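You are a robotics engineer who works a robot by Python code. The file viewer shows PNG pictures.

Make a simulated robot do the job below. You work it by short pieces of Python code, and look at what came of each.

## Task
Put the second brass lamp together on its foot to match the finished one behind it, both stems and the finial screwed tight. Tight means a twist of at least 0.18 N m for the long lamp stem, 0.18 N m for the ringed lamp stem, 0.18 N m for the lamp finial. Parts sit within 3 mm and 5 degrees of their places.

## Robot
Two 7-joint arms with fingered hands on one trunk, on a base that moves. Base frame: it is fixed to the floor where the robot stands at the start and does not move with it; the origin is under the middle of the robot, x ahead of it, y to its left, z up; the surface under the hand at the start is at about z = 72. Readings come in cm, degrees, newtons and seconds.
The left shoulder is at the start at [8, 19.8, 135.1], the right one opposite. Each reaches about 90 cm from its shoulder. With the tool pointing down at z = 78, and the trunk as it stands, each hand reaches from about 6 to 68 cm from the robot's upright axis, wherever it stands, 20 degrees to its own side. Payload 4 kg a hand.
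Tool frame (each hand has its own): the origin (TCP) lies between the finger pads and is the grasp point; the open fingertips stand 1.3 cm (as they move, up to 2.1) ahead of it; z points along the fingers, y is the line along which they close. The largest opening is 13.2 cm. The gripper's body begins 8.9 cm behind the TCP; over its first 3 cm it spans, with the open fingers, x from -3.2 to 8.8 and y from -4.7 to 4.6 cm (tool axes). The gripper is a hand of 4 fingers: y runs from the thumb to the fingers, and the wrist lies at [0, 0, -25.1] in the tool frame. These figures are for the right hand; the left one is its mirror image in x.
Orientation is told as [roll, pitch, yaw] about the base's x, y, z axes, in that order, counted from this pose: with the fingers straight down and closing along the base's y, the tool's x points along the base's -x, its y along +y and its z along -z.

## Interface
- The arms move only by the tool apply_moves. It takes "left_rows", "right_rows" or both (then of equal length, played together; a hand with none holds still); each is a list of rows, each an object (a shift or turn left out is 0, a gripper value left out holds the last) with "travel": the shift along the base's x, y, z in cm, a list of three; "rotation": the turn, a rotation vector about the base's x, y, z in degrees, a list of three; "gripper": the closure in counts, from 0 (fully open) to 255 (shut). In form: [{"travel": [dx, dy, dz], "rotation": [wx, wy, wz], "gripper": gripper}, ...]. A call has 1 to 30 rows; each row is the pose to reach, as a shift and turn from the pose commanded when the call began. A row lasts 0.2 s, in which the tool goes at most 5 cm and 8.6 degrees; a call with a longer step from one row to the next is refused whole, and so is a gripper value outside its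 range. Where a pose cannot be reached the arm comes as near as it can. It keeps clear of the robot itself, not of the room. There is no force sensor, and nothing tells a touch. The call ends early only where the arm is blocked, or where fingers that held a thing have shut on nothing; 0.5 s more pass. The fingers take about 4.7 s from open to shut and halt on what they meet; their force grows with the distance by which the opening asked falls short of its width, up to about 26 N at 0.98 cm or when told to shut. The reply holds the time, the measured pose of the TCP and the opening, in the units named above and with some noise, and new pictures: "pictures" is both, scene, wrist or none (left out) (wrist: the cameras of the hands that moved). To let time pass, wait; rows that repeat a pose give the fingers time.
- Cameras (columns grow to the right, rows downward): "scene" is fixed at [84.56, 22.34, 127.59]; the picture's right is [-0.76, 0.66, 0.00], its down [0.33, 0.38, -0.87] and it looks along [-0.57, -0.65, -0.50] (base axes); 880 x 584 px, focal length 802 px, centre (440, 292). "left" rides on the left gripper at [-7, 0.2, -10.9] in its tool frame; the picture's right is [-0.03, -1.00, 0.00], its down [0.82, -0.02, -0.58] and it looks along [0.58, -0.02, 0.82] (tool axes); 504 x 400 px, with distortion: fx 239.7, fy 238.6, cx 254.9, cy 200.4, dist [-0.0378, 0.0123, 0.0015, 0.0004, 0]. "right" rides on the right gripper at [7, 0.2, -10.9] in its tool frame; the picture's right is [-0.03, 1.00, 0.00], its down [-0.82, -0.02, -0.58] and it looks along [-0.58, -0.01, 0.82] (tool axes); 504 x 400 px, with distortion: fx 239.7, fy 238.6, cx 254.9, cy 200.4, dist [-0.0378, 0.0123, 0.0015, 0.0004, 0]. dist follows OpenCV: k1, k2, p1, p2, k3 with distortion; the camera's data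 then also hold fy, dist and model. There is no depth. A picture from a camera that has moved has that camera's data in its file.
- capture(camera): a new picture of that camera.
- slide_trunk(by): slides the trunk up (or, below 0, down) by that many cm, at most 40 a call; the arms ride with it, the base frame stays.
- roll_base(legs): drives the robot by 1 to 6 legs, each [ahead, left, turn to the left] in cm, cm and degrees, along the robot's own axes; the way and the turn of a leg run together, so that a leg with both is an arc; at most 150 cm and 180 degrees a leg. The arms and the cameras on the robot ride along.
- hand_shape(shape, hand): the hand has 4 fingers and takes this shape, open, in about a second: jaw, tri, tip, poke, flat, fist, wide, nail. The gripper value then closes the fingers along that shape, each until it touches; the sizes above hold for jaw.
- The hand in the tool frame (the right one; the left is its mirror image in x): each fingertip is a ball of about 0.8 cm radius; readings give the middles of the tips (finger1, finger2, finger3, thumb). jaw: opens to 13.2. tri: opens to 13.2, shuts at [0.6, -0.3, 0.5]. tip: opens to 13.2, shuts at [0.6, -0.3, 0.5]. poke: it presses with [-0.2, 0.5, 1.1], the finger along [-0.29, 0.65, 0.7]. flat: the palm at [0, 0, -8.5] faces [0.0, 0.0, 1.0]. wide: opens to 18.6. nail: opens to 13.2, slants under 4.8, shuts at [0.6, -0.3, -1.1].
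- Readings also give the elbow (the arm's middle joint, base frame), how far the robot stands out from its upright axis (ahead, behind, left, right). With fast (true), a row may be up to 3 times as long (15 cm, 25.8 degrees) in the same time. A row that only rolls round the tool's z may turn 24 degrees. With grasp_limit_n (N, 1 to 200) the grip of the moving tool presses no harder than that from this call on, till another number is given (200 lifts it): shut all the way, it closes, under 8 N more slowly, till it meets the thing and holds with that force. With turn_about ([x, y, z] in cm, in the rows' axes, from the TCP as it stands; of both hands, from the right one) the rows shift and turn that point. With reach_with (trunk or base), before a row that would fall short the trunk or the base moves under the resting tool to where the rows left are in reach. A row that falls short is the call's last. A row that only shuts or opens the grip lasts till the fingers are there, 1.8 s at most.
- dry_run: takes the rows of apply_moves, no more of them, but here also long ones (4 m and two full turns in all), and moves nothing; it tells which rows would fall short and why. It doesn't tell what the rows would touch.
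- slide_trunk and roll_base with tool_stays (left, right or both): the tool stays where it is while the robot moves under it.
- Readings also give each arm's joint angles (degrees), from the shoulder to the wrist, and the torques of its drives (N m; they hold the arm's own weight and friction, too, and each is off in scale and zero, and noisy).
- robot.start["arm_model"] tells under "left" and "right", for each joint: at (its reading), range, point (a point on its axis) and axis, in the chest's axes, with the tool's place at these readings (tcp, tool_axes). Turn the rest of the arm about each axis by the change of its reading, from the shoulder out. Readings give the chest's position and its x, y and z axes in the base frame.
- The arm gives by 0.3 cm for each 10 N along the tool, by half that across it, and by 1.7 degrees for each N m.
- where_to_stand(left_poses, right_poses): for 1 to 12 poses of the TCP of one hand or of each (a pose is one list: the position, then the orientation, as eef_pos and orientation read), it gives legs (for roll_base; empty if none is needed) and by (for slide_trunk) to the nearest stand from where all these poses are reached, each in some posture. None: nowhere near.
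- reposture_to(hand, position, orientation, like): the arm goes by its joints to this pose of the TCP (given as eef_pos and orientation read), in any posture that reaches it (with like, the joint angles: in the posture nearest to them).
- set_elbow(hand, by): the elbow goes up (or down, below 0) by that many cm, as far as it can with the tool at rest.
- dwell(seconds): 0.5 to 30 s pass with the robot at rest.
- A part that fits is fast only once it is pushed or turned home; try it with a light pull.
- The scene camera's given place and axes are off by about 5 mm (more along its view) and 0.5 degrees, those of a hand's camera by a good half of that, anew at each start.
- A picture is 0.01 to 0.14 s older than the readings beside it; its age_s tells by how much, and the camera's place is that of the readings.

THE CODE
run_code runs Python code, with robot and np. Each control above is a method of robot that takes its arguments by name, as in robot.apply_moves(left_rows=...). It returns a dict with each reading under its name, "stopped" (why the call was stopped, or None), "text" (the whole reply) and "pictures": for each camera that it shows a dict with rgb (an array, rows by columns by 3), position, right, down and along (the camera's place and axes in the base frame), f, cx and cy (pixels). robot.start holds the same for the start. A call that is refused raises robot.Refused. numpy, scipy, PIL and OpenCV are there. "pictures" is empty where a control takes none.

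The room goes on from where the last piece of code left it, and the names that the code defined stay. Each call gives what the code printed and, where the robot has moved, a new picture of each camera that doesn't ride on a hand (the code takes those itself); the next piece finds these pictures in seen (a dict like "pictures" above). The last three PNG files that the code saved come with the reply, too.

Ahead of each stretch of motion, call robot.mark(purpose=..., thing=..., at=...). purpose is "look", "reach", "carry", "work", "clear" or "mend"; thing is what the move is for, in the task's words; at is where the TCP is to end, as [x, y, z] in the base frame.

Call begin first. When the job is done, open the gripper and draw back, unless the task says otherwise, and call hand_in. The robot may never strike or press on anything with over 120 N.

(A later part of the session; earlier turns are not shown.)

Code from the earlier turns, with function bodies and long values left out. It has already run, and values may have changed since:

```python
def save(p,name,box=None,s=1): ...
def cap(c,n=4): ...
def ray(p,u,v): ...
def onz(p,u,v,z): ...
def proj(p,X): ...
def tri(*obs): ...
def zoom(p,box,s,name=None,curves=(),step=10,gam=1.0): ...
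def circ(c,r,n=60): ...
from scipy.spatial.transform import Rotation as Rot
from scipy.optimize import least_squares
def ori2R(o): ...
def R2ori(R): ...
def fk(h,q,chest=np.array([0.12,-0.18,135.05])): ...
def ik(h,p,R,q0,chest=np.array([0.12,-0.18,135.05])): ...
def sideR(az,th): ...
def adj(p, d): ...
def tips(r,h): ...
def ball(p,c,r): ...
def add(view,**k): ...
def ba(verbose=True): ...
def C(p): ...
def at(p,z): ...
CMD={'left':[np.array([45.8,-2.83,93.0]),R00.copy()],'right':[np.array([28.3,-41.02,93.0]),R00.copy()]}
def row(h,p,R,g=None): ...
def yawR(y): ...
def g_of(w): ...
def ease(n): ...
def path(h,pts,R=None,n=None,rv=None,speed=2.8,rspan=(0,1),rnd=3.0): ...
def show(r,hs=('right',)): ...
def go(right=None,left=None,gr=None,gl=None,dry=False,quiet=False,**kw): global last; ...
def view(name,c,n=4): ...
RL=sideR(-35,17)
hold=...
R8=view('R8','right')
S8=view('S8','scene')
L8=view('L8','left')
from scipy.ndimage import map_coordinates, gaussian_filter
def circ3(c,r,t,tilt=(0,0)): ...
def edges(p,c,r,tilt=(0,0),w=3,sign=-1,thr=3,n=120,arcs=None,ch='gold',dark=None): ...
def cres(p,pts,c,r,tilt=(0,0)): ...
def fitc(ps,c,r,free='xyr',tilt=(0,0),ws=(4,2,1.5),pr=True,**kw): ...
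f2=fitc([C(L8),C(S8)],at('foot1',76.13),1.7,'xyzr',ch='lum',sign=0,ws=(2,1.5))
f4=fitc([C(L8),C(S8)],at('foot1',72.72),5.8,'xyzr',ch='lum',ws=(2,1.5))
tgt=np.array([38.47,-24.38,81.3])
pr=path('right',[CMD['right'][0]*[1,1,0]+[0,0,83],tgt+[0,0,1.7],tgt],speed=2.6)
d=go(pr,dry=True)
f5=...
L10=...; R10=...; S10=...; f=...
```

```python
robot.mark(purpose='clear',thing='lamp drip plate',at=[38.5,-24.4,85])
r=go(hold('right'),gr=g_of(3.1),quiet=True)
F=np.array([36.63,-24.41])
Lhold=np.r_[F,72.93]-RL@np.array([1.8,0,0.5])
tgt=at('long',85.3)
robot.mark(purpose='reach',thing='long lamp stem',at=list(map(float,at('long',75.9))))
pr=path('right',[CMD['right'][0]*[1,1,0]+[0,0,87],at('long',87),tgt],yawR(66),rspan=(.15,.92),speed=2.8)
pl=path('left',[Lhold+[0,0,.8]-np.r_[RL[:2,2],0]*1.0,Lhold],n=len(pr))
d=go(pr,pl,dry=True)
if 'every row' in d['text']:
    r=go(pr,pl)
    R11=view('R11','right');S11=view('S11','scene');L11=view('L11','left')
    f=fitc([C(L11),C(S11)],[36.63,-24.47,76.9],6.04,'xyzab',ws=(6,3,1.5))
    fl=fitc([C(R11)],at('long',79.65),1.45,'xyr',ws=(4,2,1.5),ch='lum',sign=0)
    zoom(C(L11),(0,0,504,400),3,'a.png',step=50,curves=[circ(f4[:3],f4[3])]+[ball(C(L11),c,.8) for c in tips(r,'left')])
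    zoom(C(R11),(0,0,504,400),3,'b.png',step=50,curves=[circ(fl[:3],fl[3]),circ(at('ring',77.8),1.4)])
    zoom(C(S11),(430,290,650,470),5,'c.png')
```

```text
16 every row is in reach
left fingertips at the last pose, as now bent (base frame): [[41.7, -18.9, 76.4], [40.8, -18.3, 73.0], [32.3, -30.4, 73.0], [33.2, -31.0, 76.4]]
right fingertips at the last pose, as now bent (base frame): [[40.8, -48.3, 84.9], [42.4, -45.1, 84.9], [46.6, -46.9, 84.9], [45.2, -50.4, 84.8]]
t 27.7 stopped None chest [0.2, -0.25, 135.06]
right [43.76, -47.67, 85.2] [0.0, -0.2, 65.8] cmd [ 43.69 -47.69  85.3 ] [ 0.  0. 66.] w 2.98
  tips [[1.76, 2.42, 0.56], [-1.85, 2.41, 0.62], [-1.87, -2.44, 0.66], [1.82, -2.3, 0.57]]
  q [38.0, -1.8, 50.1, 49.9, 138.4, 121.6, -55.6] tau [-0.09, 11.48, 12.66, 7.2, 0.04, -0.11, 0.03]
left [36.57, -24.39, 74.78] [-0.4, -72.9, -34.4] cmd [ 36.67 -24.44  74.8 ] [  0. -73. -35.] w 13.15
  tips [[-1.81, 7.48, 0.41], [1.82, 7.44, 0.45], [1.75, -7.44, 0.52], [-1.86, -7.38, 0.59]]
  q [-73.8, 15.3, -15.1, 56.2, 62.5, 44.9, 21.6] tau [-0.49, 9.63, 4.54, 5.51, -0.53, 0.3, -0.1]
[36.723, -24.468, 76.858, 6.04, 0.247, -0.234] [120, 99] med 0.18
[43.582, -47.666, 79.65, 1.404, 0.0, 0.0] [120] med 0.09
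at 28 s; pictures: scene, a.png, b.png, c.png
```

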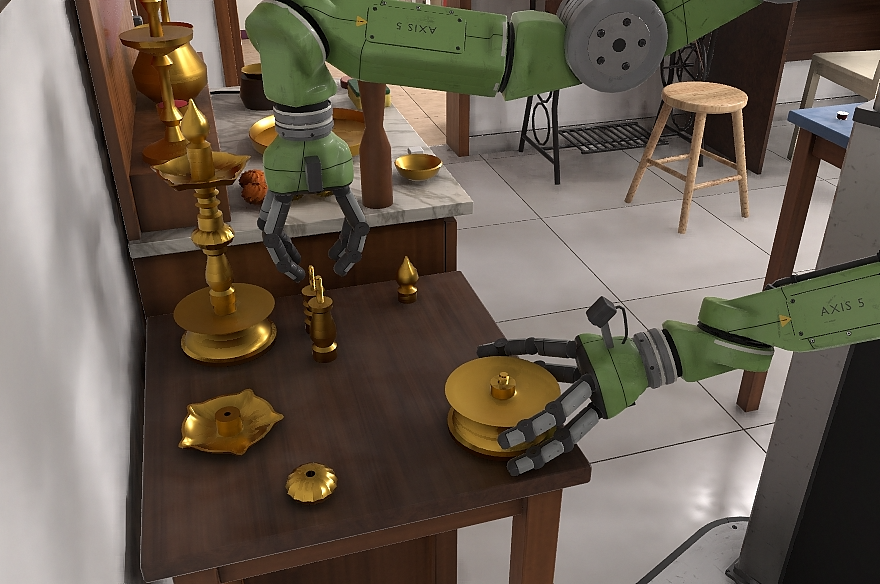

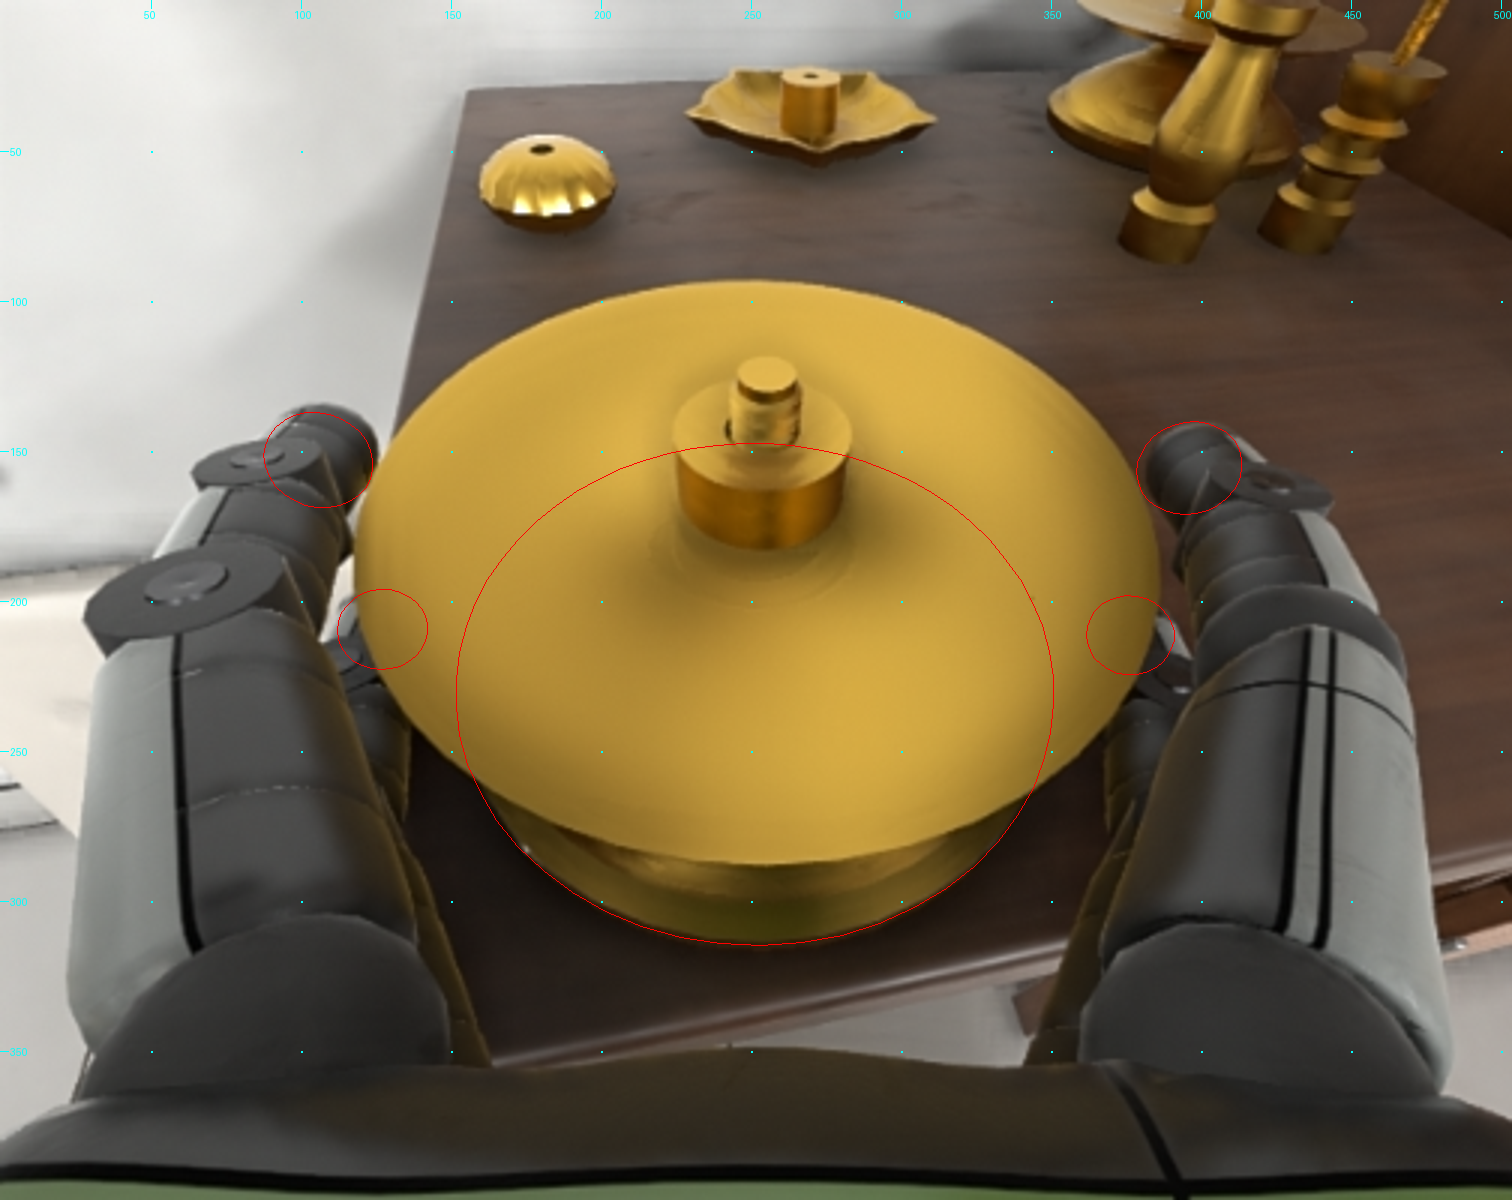

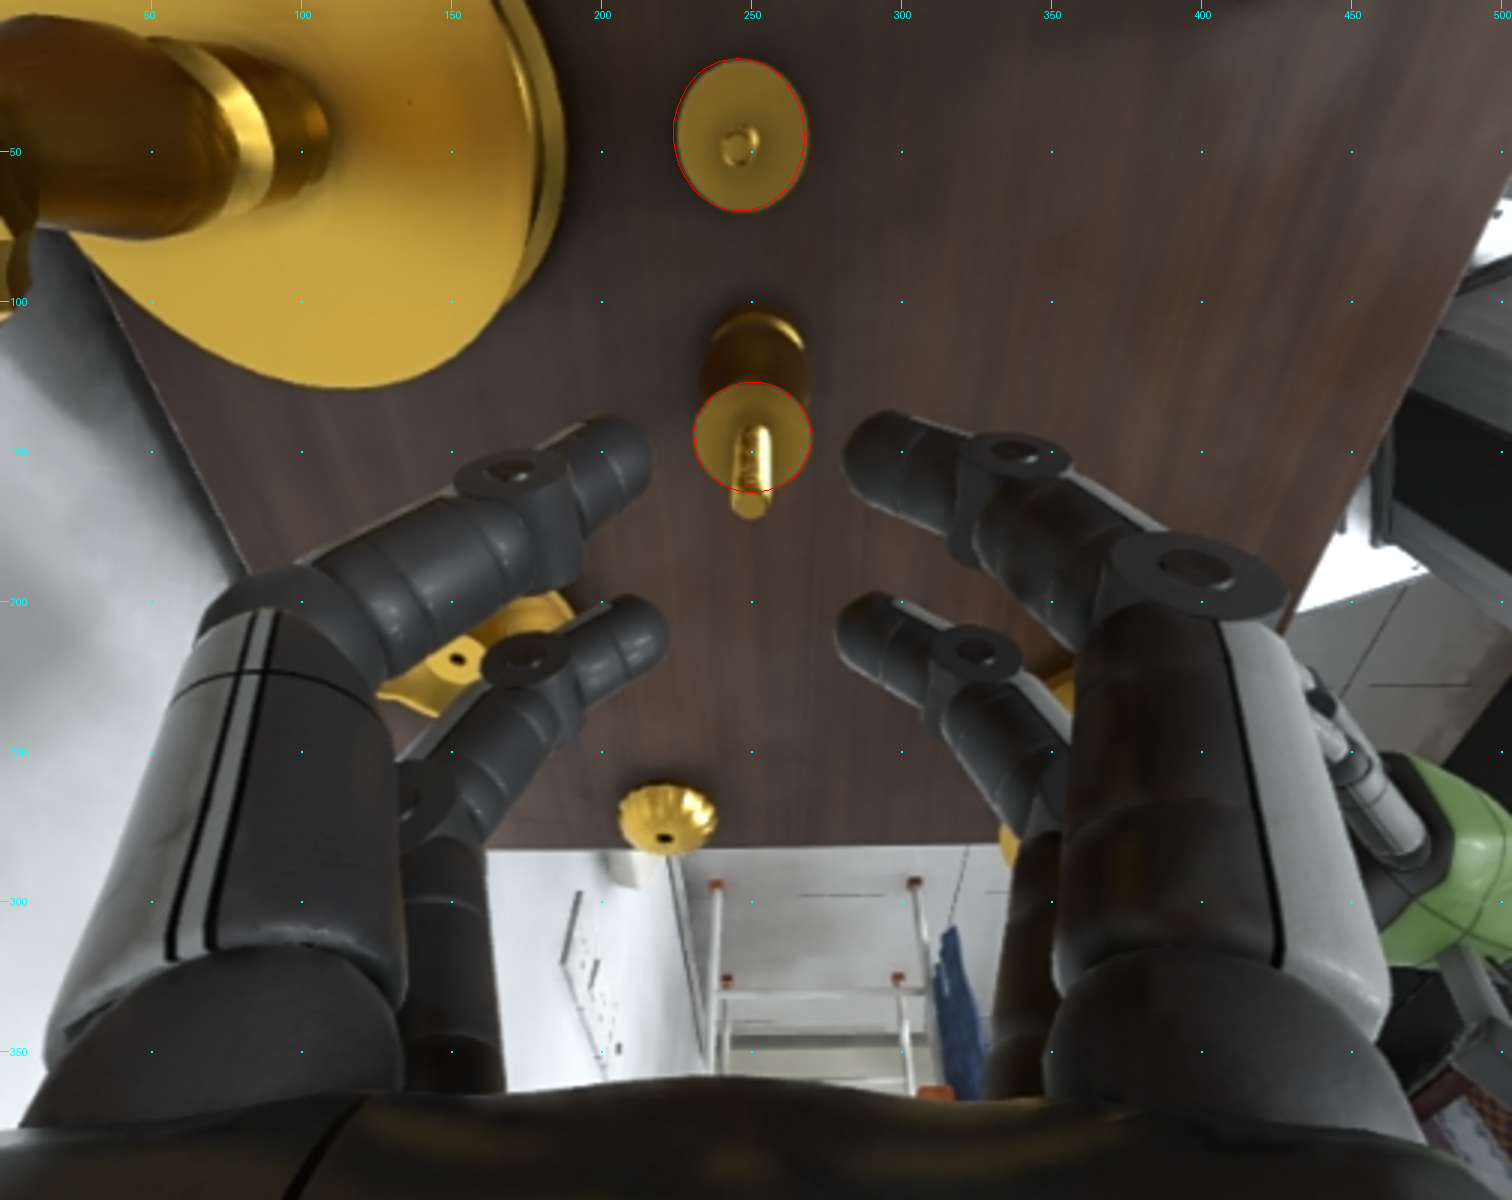

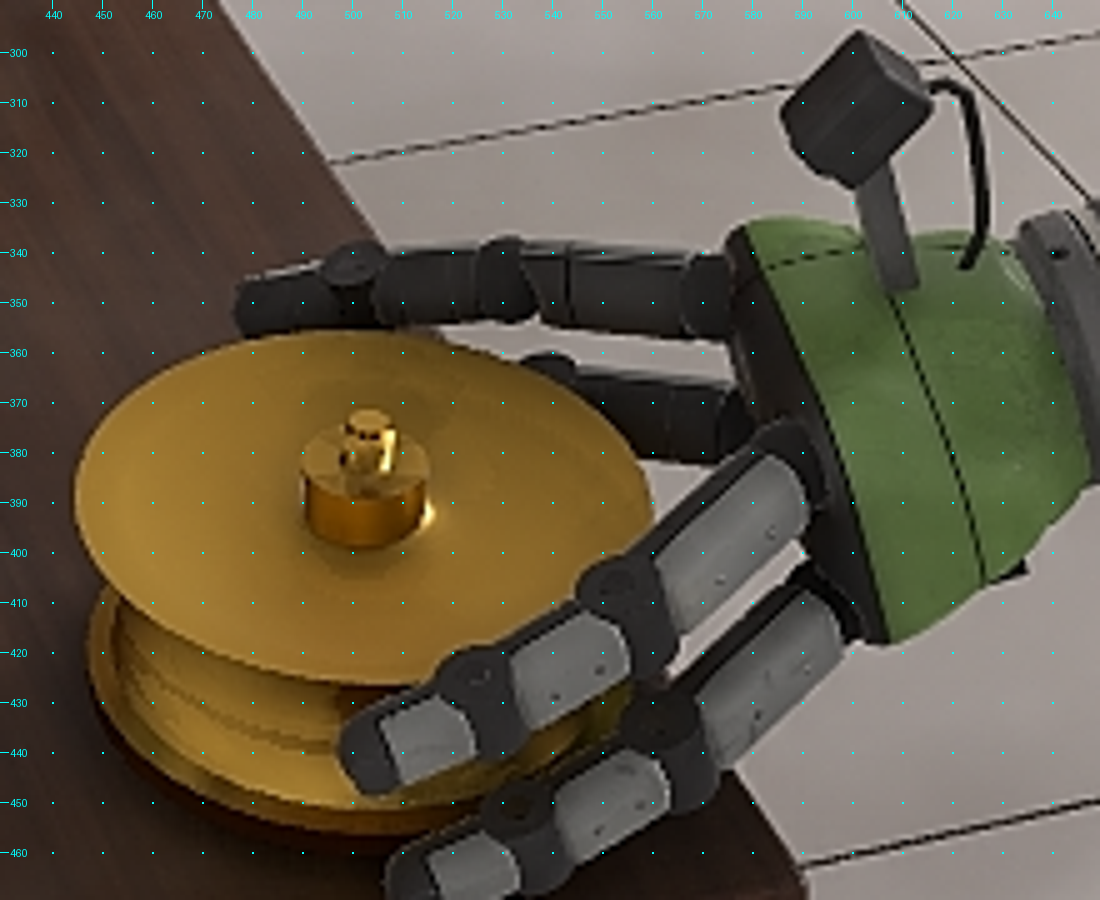

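```python
robot.mark(purpose='reach',thing='lamp foot',at=list(map(float,Lhold)))
r=go(left=hold('left'),gl=255,grasp_limit_n=14)
S12=view('S12','scene');L12=view('L12','left')
f=fitc([C(L12),C(S12)],[36.7,-24.47,76.9],6.04,'xyzab',ws=(6,3,1.5))
zoom(C(L12),(0,0,504,400),3,'a.png',step=50,curves=[circ(f4[:3],f4[3])]+[ball(C(L12),c,.8) for c in tips(r,'left')])
zoom(C(S12),(430,320,650,490),5,'c.png')
print(tips(r,'left'))
```

```text
t 29.4 stopped None chest [0.19, -0.26, 135.06]
left [36.55, -24.39, 74.83] [-0.3, -73.1, -34.6] cmd [ 36.67 -24.44  74.8 ] [  0. -73. -35.] w 11.18
  tips [[-1.73, 6.02, 0.61], [1.82, 6.25, 0.56], [1.84, -6.11, 0.64], [-1.85, -6.4, 0.57]]
  q [-73.9, 15.2, -15.0, 56.4, 62.6, 45.0, 21.4] tau [-0.87, 9.32, 4.84, 5.43, -0.52, -0.11, -0.07]
[36.641, -24.498, 76.892, 6.04, 0.398, -2.372] [100, 95] med 0.18
[[ 40.89 -20.07  76.3 ]
 [ 40.13 -19.27  72.92]
 [ 33.12 -29.45  72.89]
 [ 33.78 -30.26  76.44]]
at 29 s; pictures: scene, a.png, c.png
```

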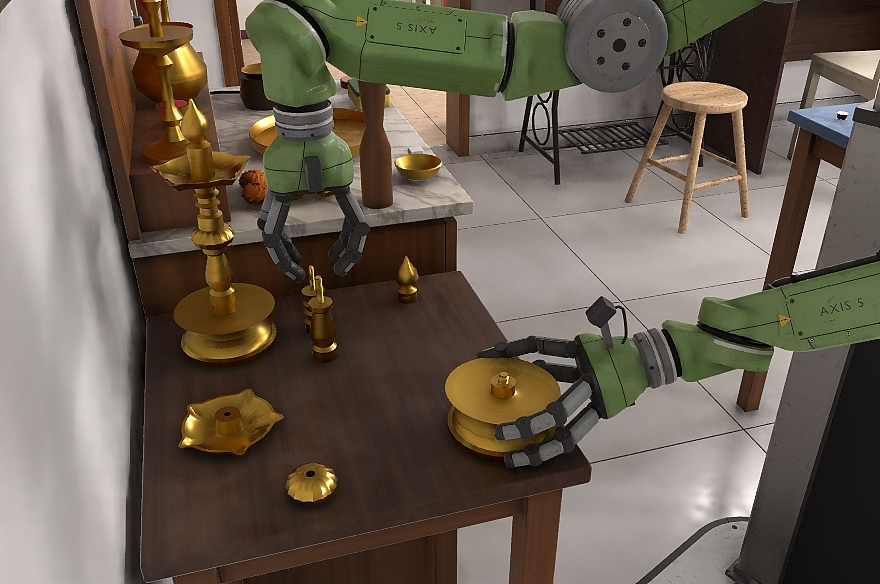

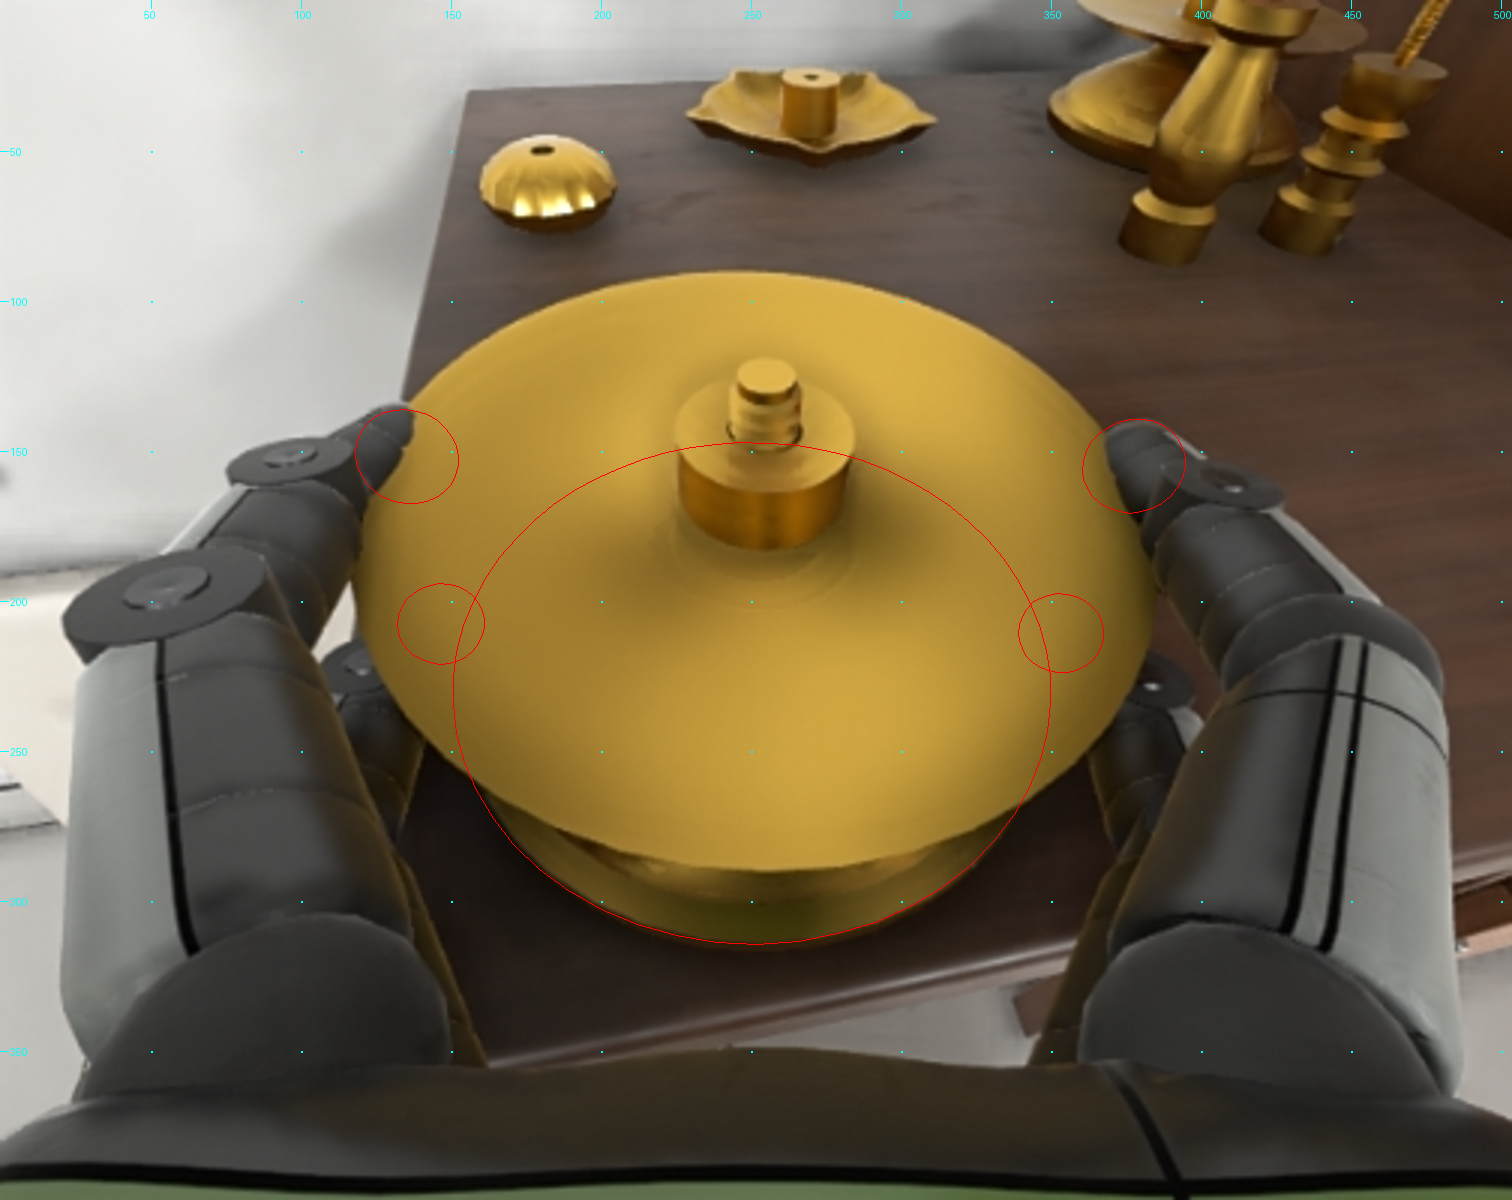

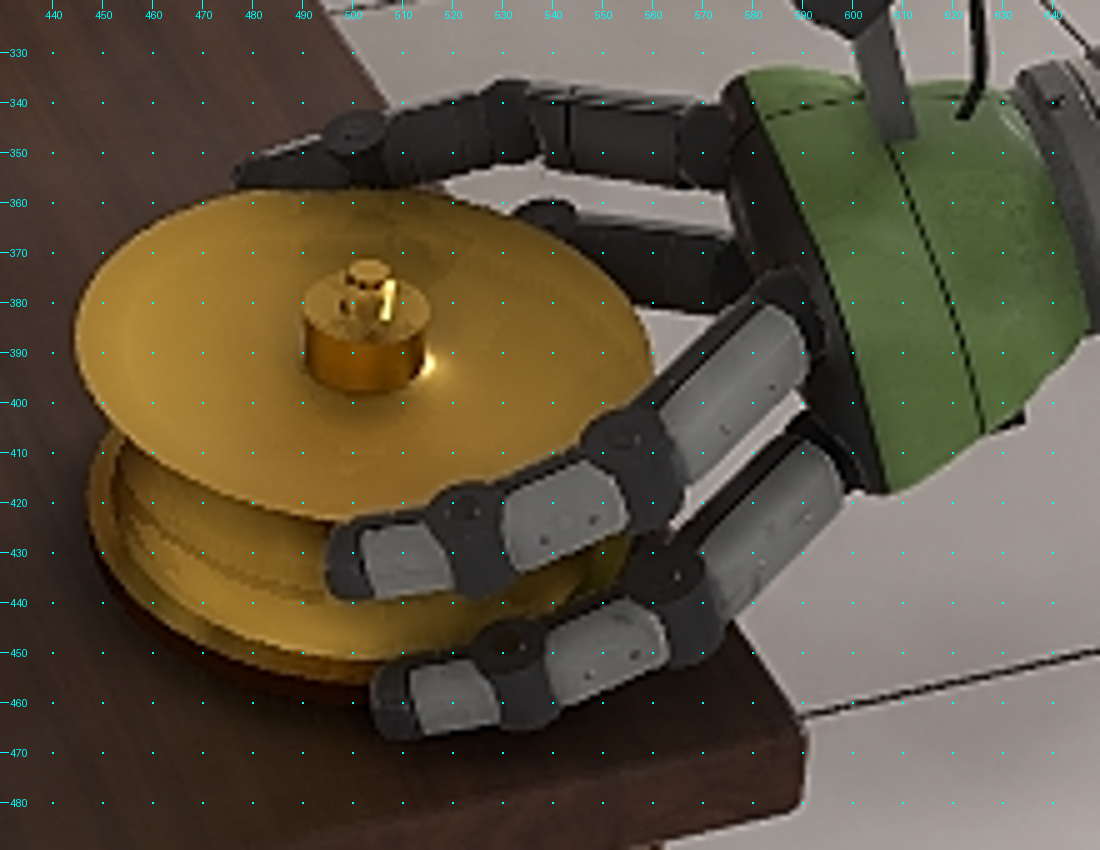

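```python
sh=np.array([4.45,-1.38,0.05])
robot.mark(purpose='mend',thing='lamp foot',at=list(map(float,CMD['left'][0]+sh)))
r=go(left=path('left',[CMD['left'][0]+sh],n=7))
S13=view('S13','scene');L13=view('L13','left')
F=F+sh[:2]
f=fitc([C(L13),C(S13)],np.r_[F,76.9],6.04,'xyzab',ws=(6,3,1.5))
ff=fitc([C(L13),C(S13)],np.r_[F,72.77],5.84,'xyz',ch='lum',ws=(3,2,1.5))
tgt=np.array([43.62,-47.68,75.95])
robot.mark(purpose='reach',thing='long lamp stem',at=list(map(float,tgt)))
r=go(path('right',[tgt],n=7))
R12=view('R12','right');S14=view('S14','scene');L14=view('L14','left')
zoom(C(L14),(0,0,504,400),3,'a.png',step=50,curves=[circ(ff[:3],ff[3])]+[ball(C(L14),c,.8) for c in tips(r,'right')])
zoom(C(R12),(0,0,504,400),3,'b.png',step=50,curves=[circ(np.r_[r['right_eef_pos'][:2],79.65],1.42),circ(np.r_[r['right_eef_pos'][:2],75.4],1.55)])
zoom(C(S14),(260,240,380,380),7,'c.png',curves=[ball(C(S14),c,.8) for c in tips(r,'right')]+[circ(at('long',75.45),1.55)],gam=.7)
```

```text
t 31.2 stopped None chest [0.01, -0.19, 134.96]
left [40.72, -25.67, 74.92] [-0.2, -72.9, -34.8] cmd [ 41.12 -25.82  74.85] [  0. -73. -35.] w 11.13
  tips [[-1.73, 6.02, 0.61], [1.8, 6.26, 0.63], [1.84, -6.11, 0.64], [-1.85, -6.4, 0.57]]
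  q [-67.5, 20.8, -14.7, 48.3, 55.4, 39.6, 29.2] tau [2.37, 14.07, 7.55, 6.35, -0.47, 0.99, -0.09]
[40.687, -25.656, 76.931, 6.04, 0.918, -2.155] [101, 89] med 0.26
[41.018, -26.088, 72.85, 5.84, 0.0, 0.0] [19, 34] med 0.46
t 32.8 stopped None chest [0.02, -0.2, 134.96]
right [43.52, -47.55, 76.1] [-0.1, -0.3, 66.0] cmd [ 43.62 -47.68  75.95] [ 0.  0. 66.] w 2.98
  tips [[1.76, 2.42, 0.56], [-1.85, 2.41, 0.62], [-1.87, -2.44, 0.66], [1.82, -2.3, 0.57]]
  q [38.0, 5.4, 34.1, 45.3, 148.4, 102.3, -45.7] tau [0.15, 11.65, 12.43, 6.82, 0.04, -0.07, 0.05]
at 33 s; pictures: scene, a.png, b.png, c.png
```

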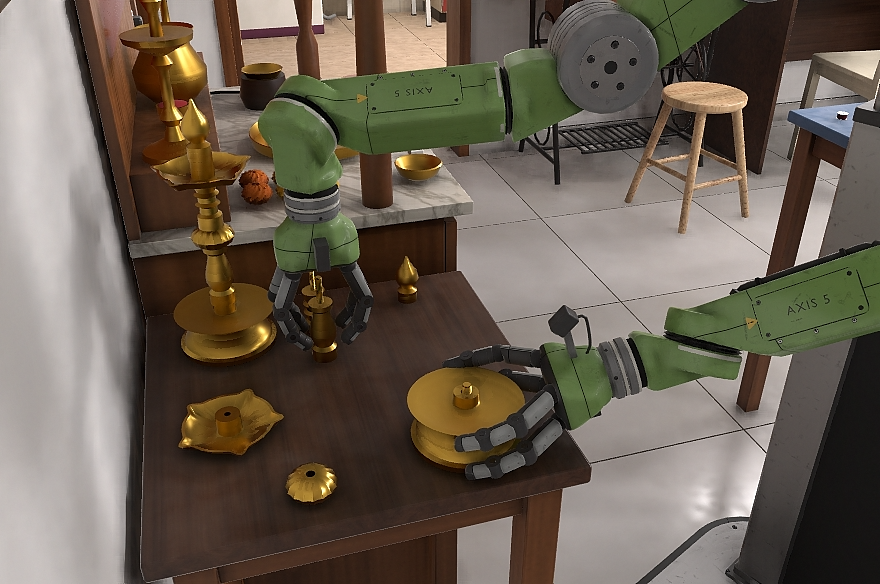

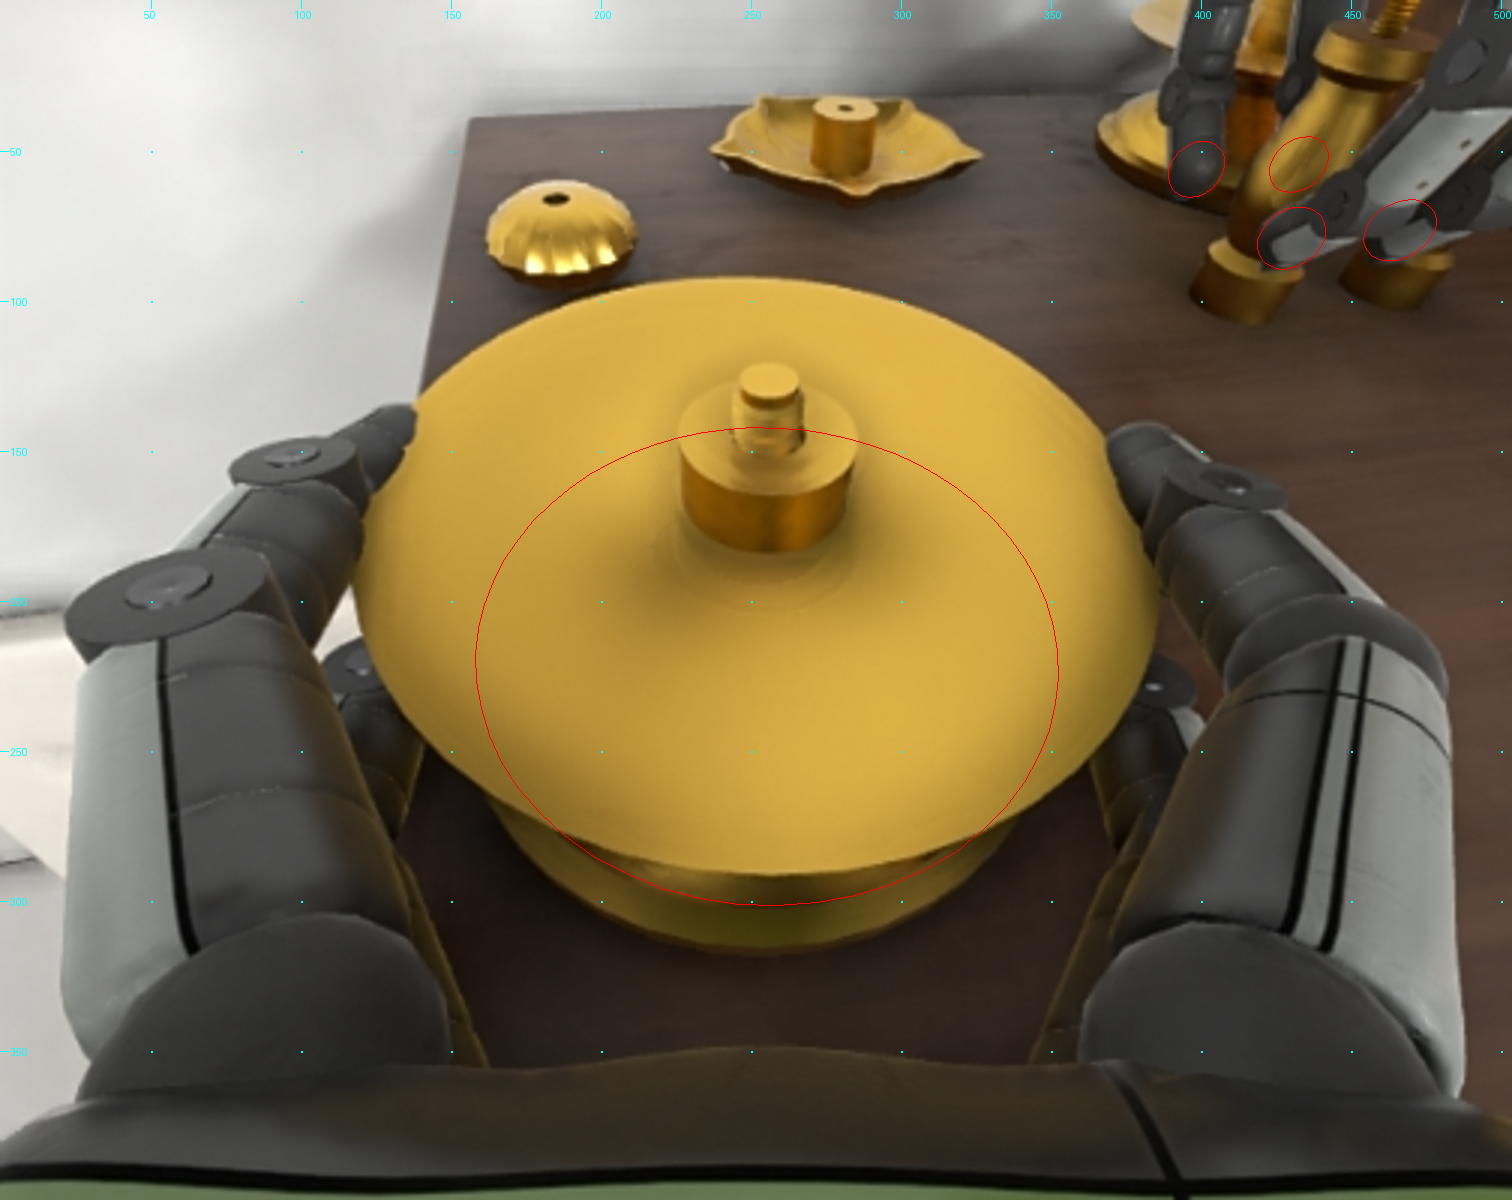

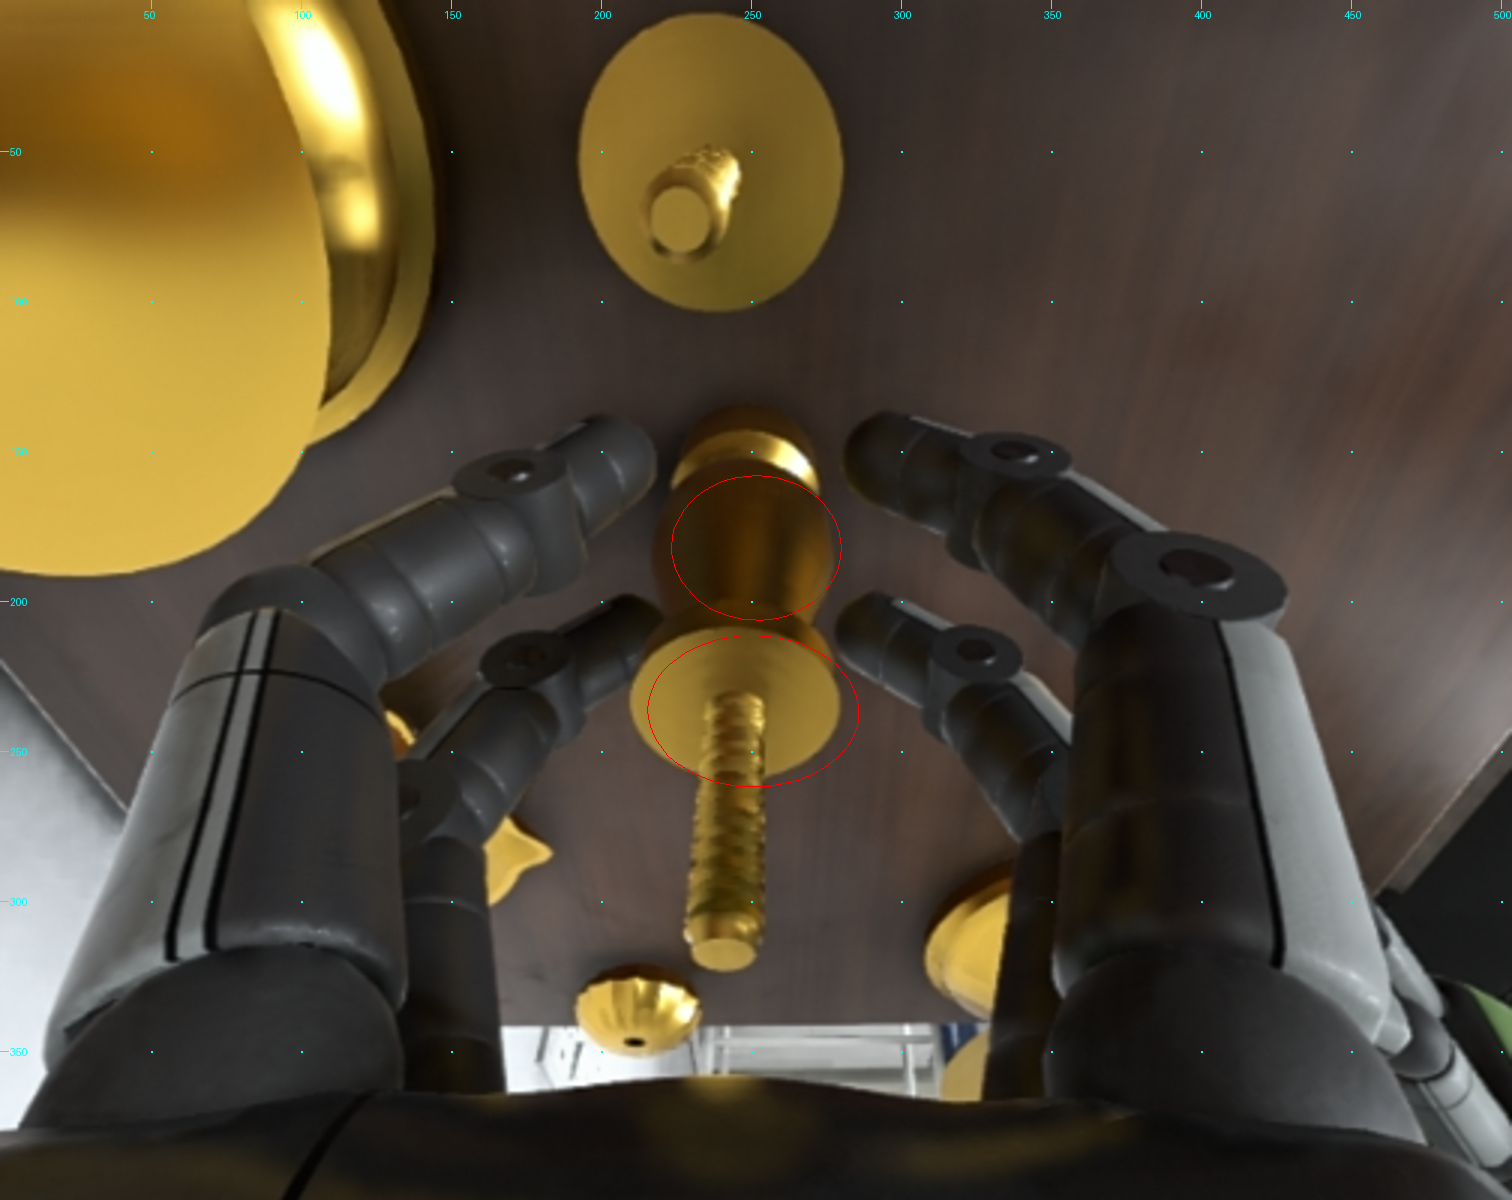

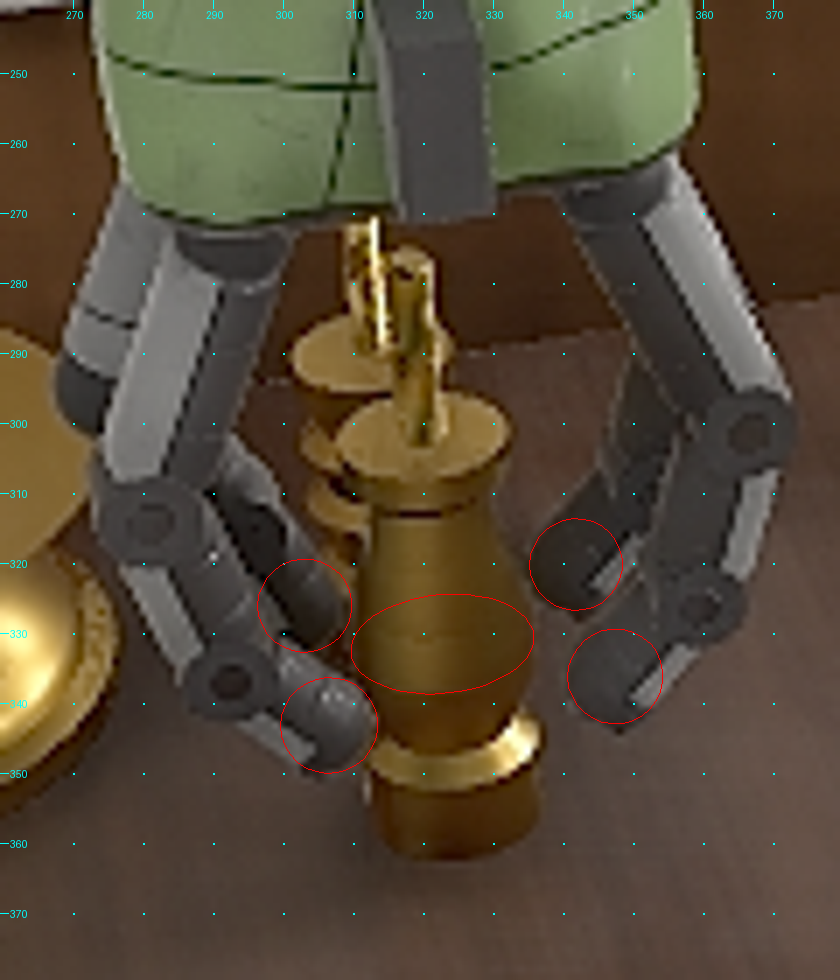

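```python
r=go(path('right',[CMD['right'][0]+[.1,-.12,-.25]],n=2),path('left',[CMD['left'][0]+[-.3,.1,-.03]],n=2),gr=g_of(2.0))
r=go(hold('right'),gr=255)
R13=view('R13','right');S15=view('S15','scene');L15=view('L15','left')
zoom(C(R13),(100,100,400,360),4,'b.png',step=50,curves=[circ(np.r_[r['right_eef_pos'][:2],79.65],1.42),circ(np.r_[r['right_eef_pos'][:2],83.03],.3)])
zoom(C(S15),(260,240,380,380),7,'c.png',gam=.7)
```

```text
t 33.7 stopped None chest [0.08, -0.19, 135.04]
right [43.69, -47.6, 75.68] [0.1, -0.3, 65.7] cmd [ 43.72 -47.8   75.7 ] [ 0.  0. 66.] w 1.88
  tips [[1.85, 1.37, 0.26], [-1.76, 1.14, 0.31], [-1.82, -1.09, 0.3], [1.89, -1.4, 0.28]]
  q [38.1, 6.1, 33.3, 44.8, 148.7, 101.5, -45.4] tau [-0.06, 12.97, 12.41, 7.23, -0.18, -0.17, -0.04]
left [40.69, -25.68, 74.92] [-0.4, -72.9, -34.8] cmd [ 40.82 -25.72  74.82] [  0. -73. -35.] w 11.13
  tips [[-1.73, 6.02, 0.61], [1.8, 6.26, 0.63], [1.84, -6.11, 0.64], [-1.85, -6.4, 0.57]]
  q [-67.7, 20.8, -14.7, 48.2, 55.4, 40.0, 29.1] tau [-0.07, 12.75, 6.13, 5.55, -0.58, 0.27, 0.03]
t 36.0 stopped None chest [0.13, -0.23, 135.04]
right [43.9, -47.79, 75.74] [0.0, -0.3, 65.7] cmd [ 43.72 -47.8   75.7 ] [ 0.  0. 66.] w 0.47
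  tips [[1.76, 0.76, 0.53], [-1.76, 0.83, 0.29], [-1.87, -0.85, 0.63], [1.96, -0.33, 0.06]]
  q [38.1, 6.2, 33.3, 44.7, 148.8, 101.5, -45.4] tau [0.23, 14.45, 13.59, 7.41, -0.11, 0.05, -0.02]
at 36 s; pictures: scene, b.png, c.png
```

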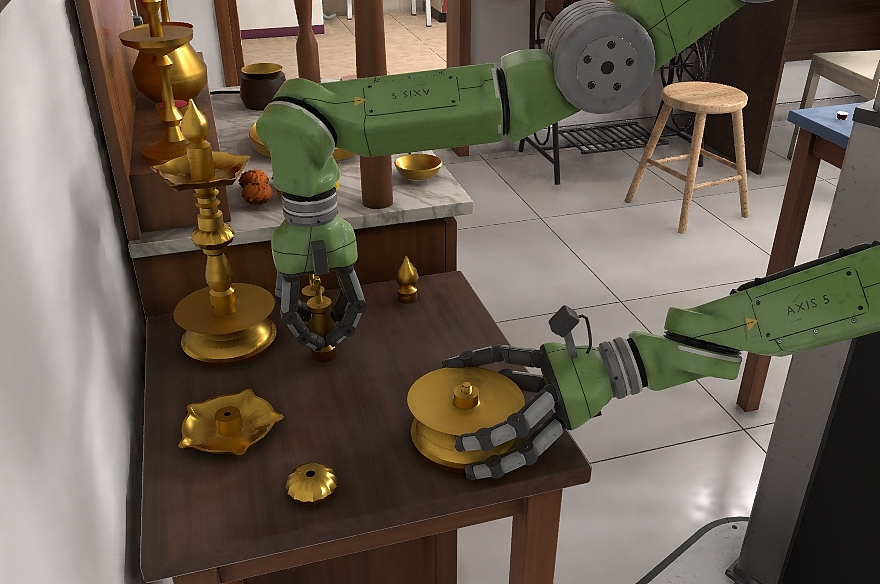

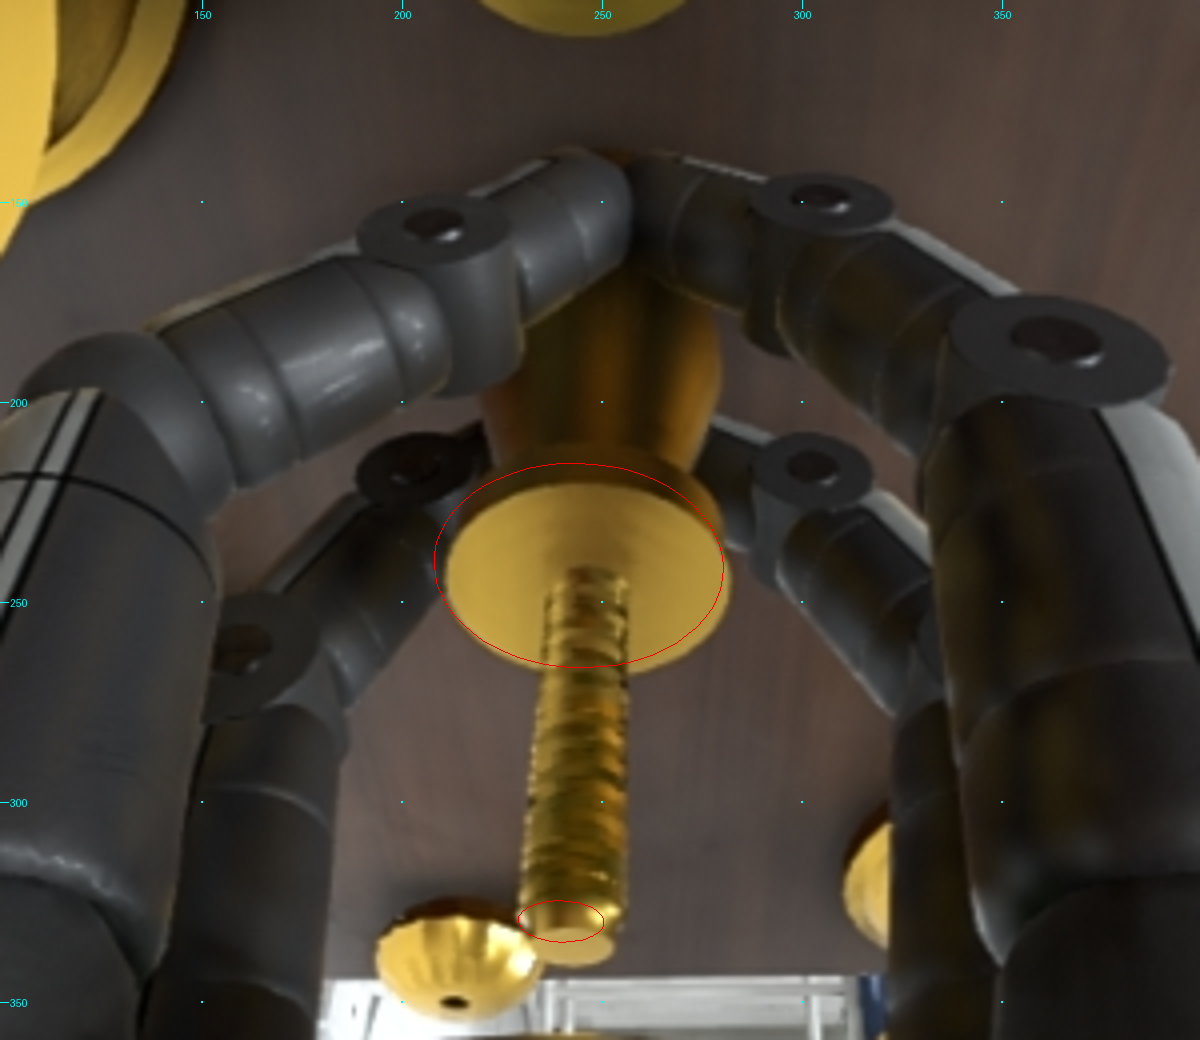

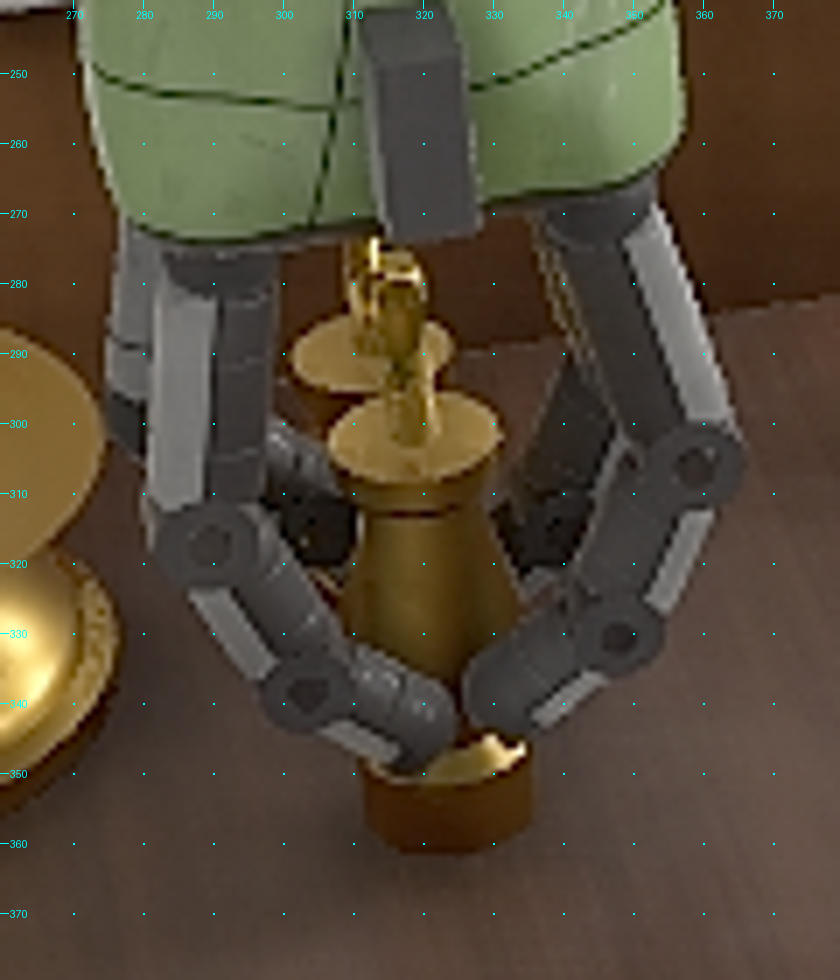

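```python
F=np.array([40.69,-25.63])
def inhand(p,c):
    """point given in the base frame by picture p -> nominal tool frame"""
    Cm=np.stack([p['right'],p['down'],p['along']],1);q=Cm.T@(np.array(c)-p['position'])
    rt=np.array([-0.0253,0.9997,-0.0008]);al=np.array([-0.5776,-0.0141,0.8162]);dn=np.cross(al,rt)
    return np.stack([rt,dn,al],1)@q+[6.86,0.15,-10.75]
a0=fitc([C(R13)],[43.8,-47.7,79.65],1.42,'xyz',ws=(8,4,1.5),ch='lum');print(inhand(R13,a0[:3]))
robot.mark(purpose='carry',thing='long lamp stem',at=[F[0],F[1],82.5])
r=go(path('right',[CMD['right'][0]+[0,0,1.5]],n=2))
R14=view('R14','right')
a1=fitc([C(R14)],a0[:3]+[0,0,1.5],1.42,'xyz',ws=(8,4,1.5),ch='lum');print(inhand(R14,a1[:3]))
zoom(C(R14),(100,100,400,360),3,'b.png',step=50,curves=[circ(a1[:3],1.42)])
if np.linalg.norm(inhand(R14,a1[:3])-inhand(R13,a0[:3]))<.2:
    tgt=np.r_[F,83.1]
    pr=path('right',[CMD['right'][0]*[1,1,0]+[0,0,86],np.r_[F,86],tgt],rv=[0,0,194-66],rspan=(.24,.97),n=28)
    d=go(pr,dry=True)
    if 'every row' in d['text']:
        r=go(pr);print(r['text'].split('right joints')[1][:60])
        R15=view('R15','right');S16=view('S16','scene');L16=view('L16','left')
        a2=fitc([C(R15)],np.r_[F,87.05],1.42,'xyz',ws=(8,4,1.5),ch='lum');print(inhand(R15,a2[:3]))
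        zoom(C(L16),(150,0,360,210),6,'a.png',step=20)
        zoom(C(S16),(400,250,600,450),5,'c.png',gam=.7)
```

```text
[43.95, -47.495, 79.575, 1.42, 0.0, 0.0] [114] med 0.21
[-0.28 -0.02 -3.88]
t 37.5 stopped None chest [0.13, -0.23, 135.04]
right [43.81, -47.8, 77.28] [0.0, -0.2, 65.7] cmd [ 43.72 -47.8   77.2 ] [ 0.  0. 66.] w 0.47
  tips [[1.76, 0.76, 0.53], [-1.76, 0.83, 0.29], [-1.87, -0.85, 0.63], [1.96, -0.33, 0.06]]
  q [38.1, 4.7, 35.9, 46.1, 147.2, 104.8, -47.0] tau [0.17, 13.85, 13.89, 8.15, 0.03, -0.04, 0.01]
[43.863, -47.744, 81.077, 1.42, 0.0, 0.0] [114] med 0.2
[-0.28 -0.02 -3.88]
28 every row is in reach
right fingertips at the last pose, as now bent (base frame): [[42.7, -25.9, 82.7], [39.2, -26.9, 82.9], [38.8, -25.2, 82.6], [42.6, -24.8, 83.1]]
t 43.4 stopped None chest [0.12, -0.12, 135.04]
right [40.83, -25.58, 83.06] [-0.2, 0.1, -166.0] cmd [ 40.69 -25.63  83.1 ] [   0.    0. -166.] w 0.47
  tips [[1.76, 0.76, 0.53], [-1.76, 0.86, 0.22], [-1.87, -0.85, 0.63], [1.96, -0.33, 0.06]]
  q [10.1, -36.7, 71.1, 59.4, 142.1, 114.9, -152.1] tau [-0.03, 6.88, 13.37, 8.46, 0.11, -0.1, 0.07]
 allow a turn about the tool's z of: [340.0, -20.0]
trunk tr
[40.619, -25.54, 86.981, 1.42, 0.0, 0.0] [102] med 0.14
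[-0.23 -0.03 -3.95]
at 43 s; pictures: scene, b.png, a.png, c.png
```

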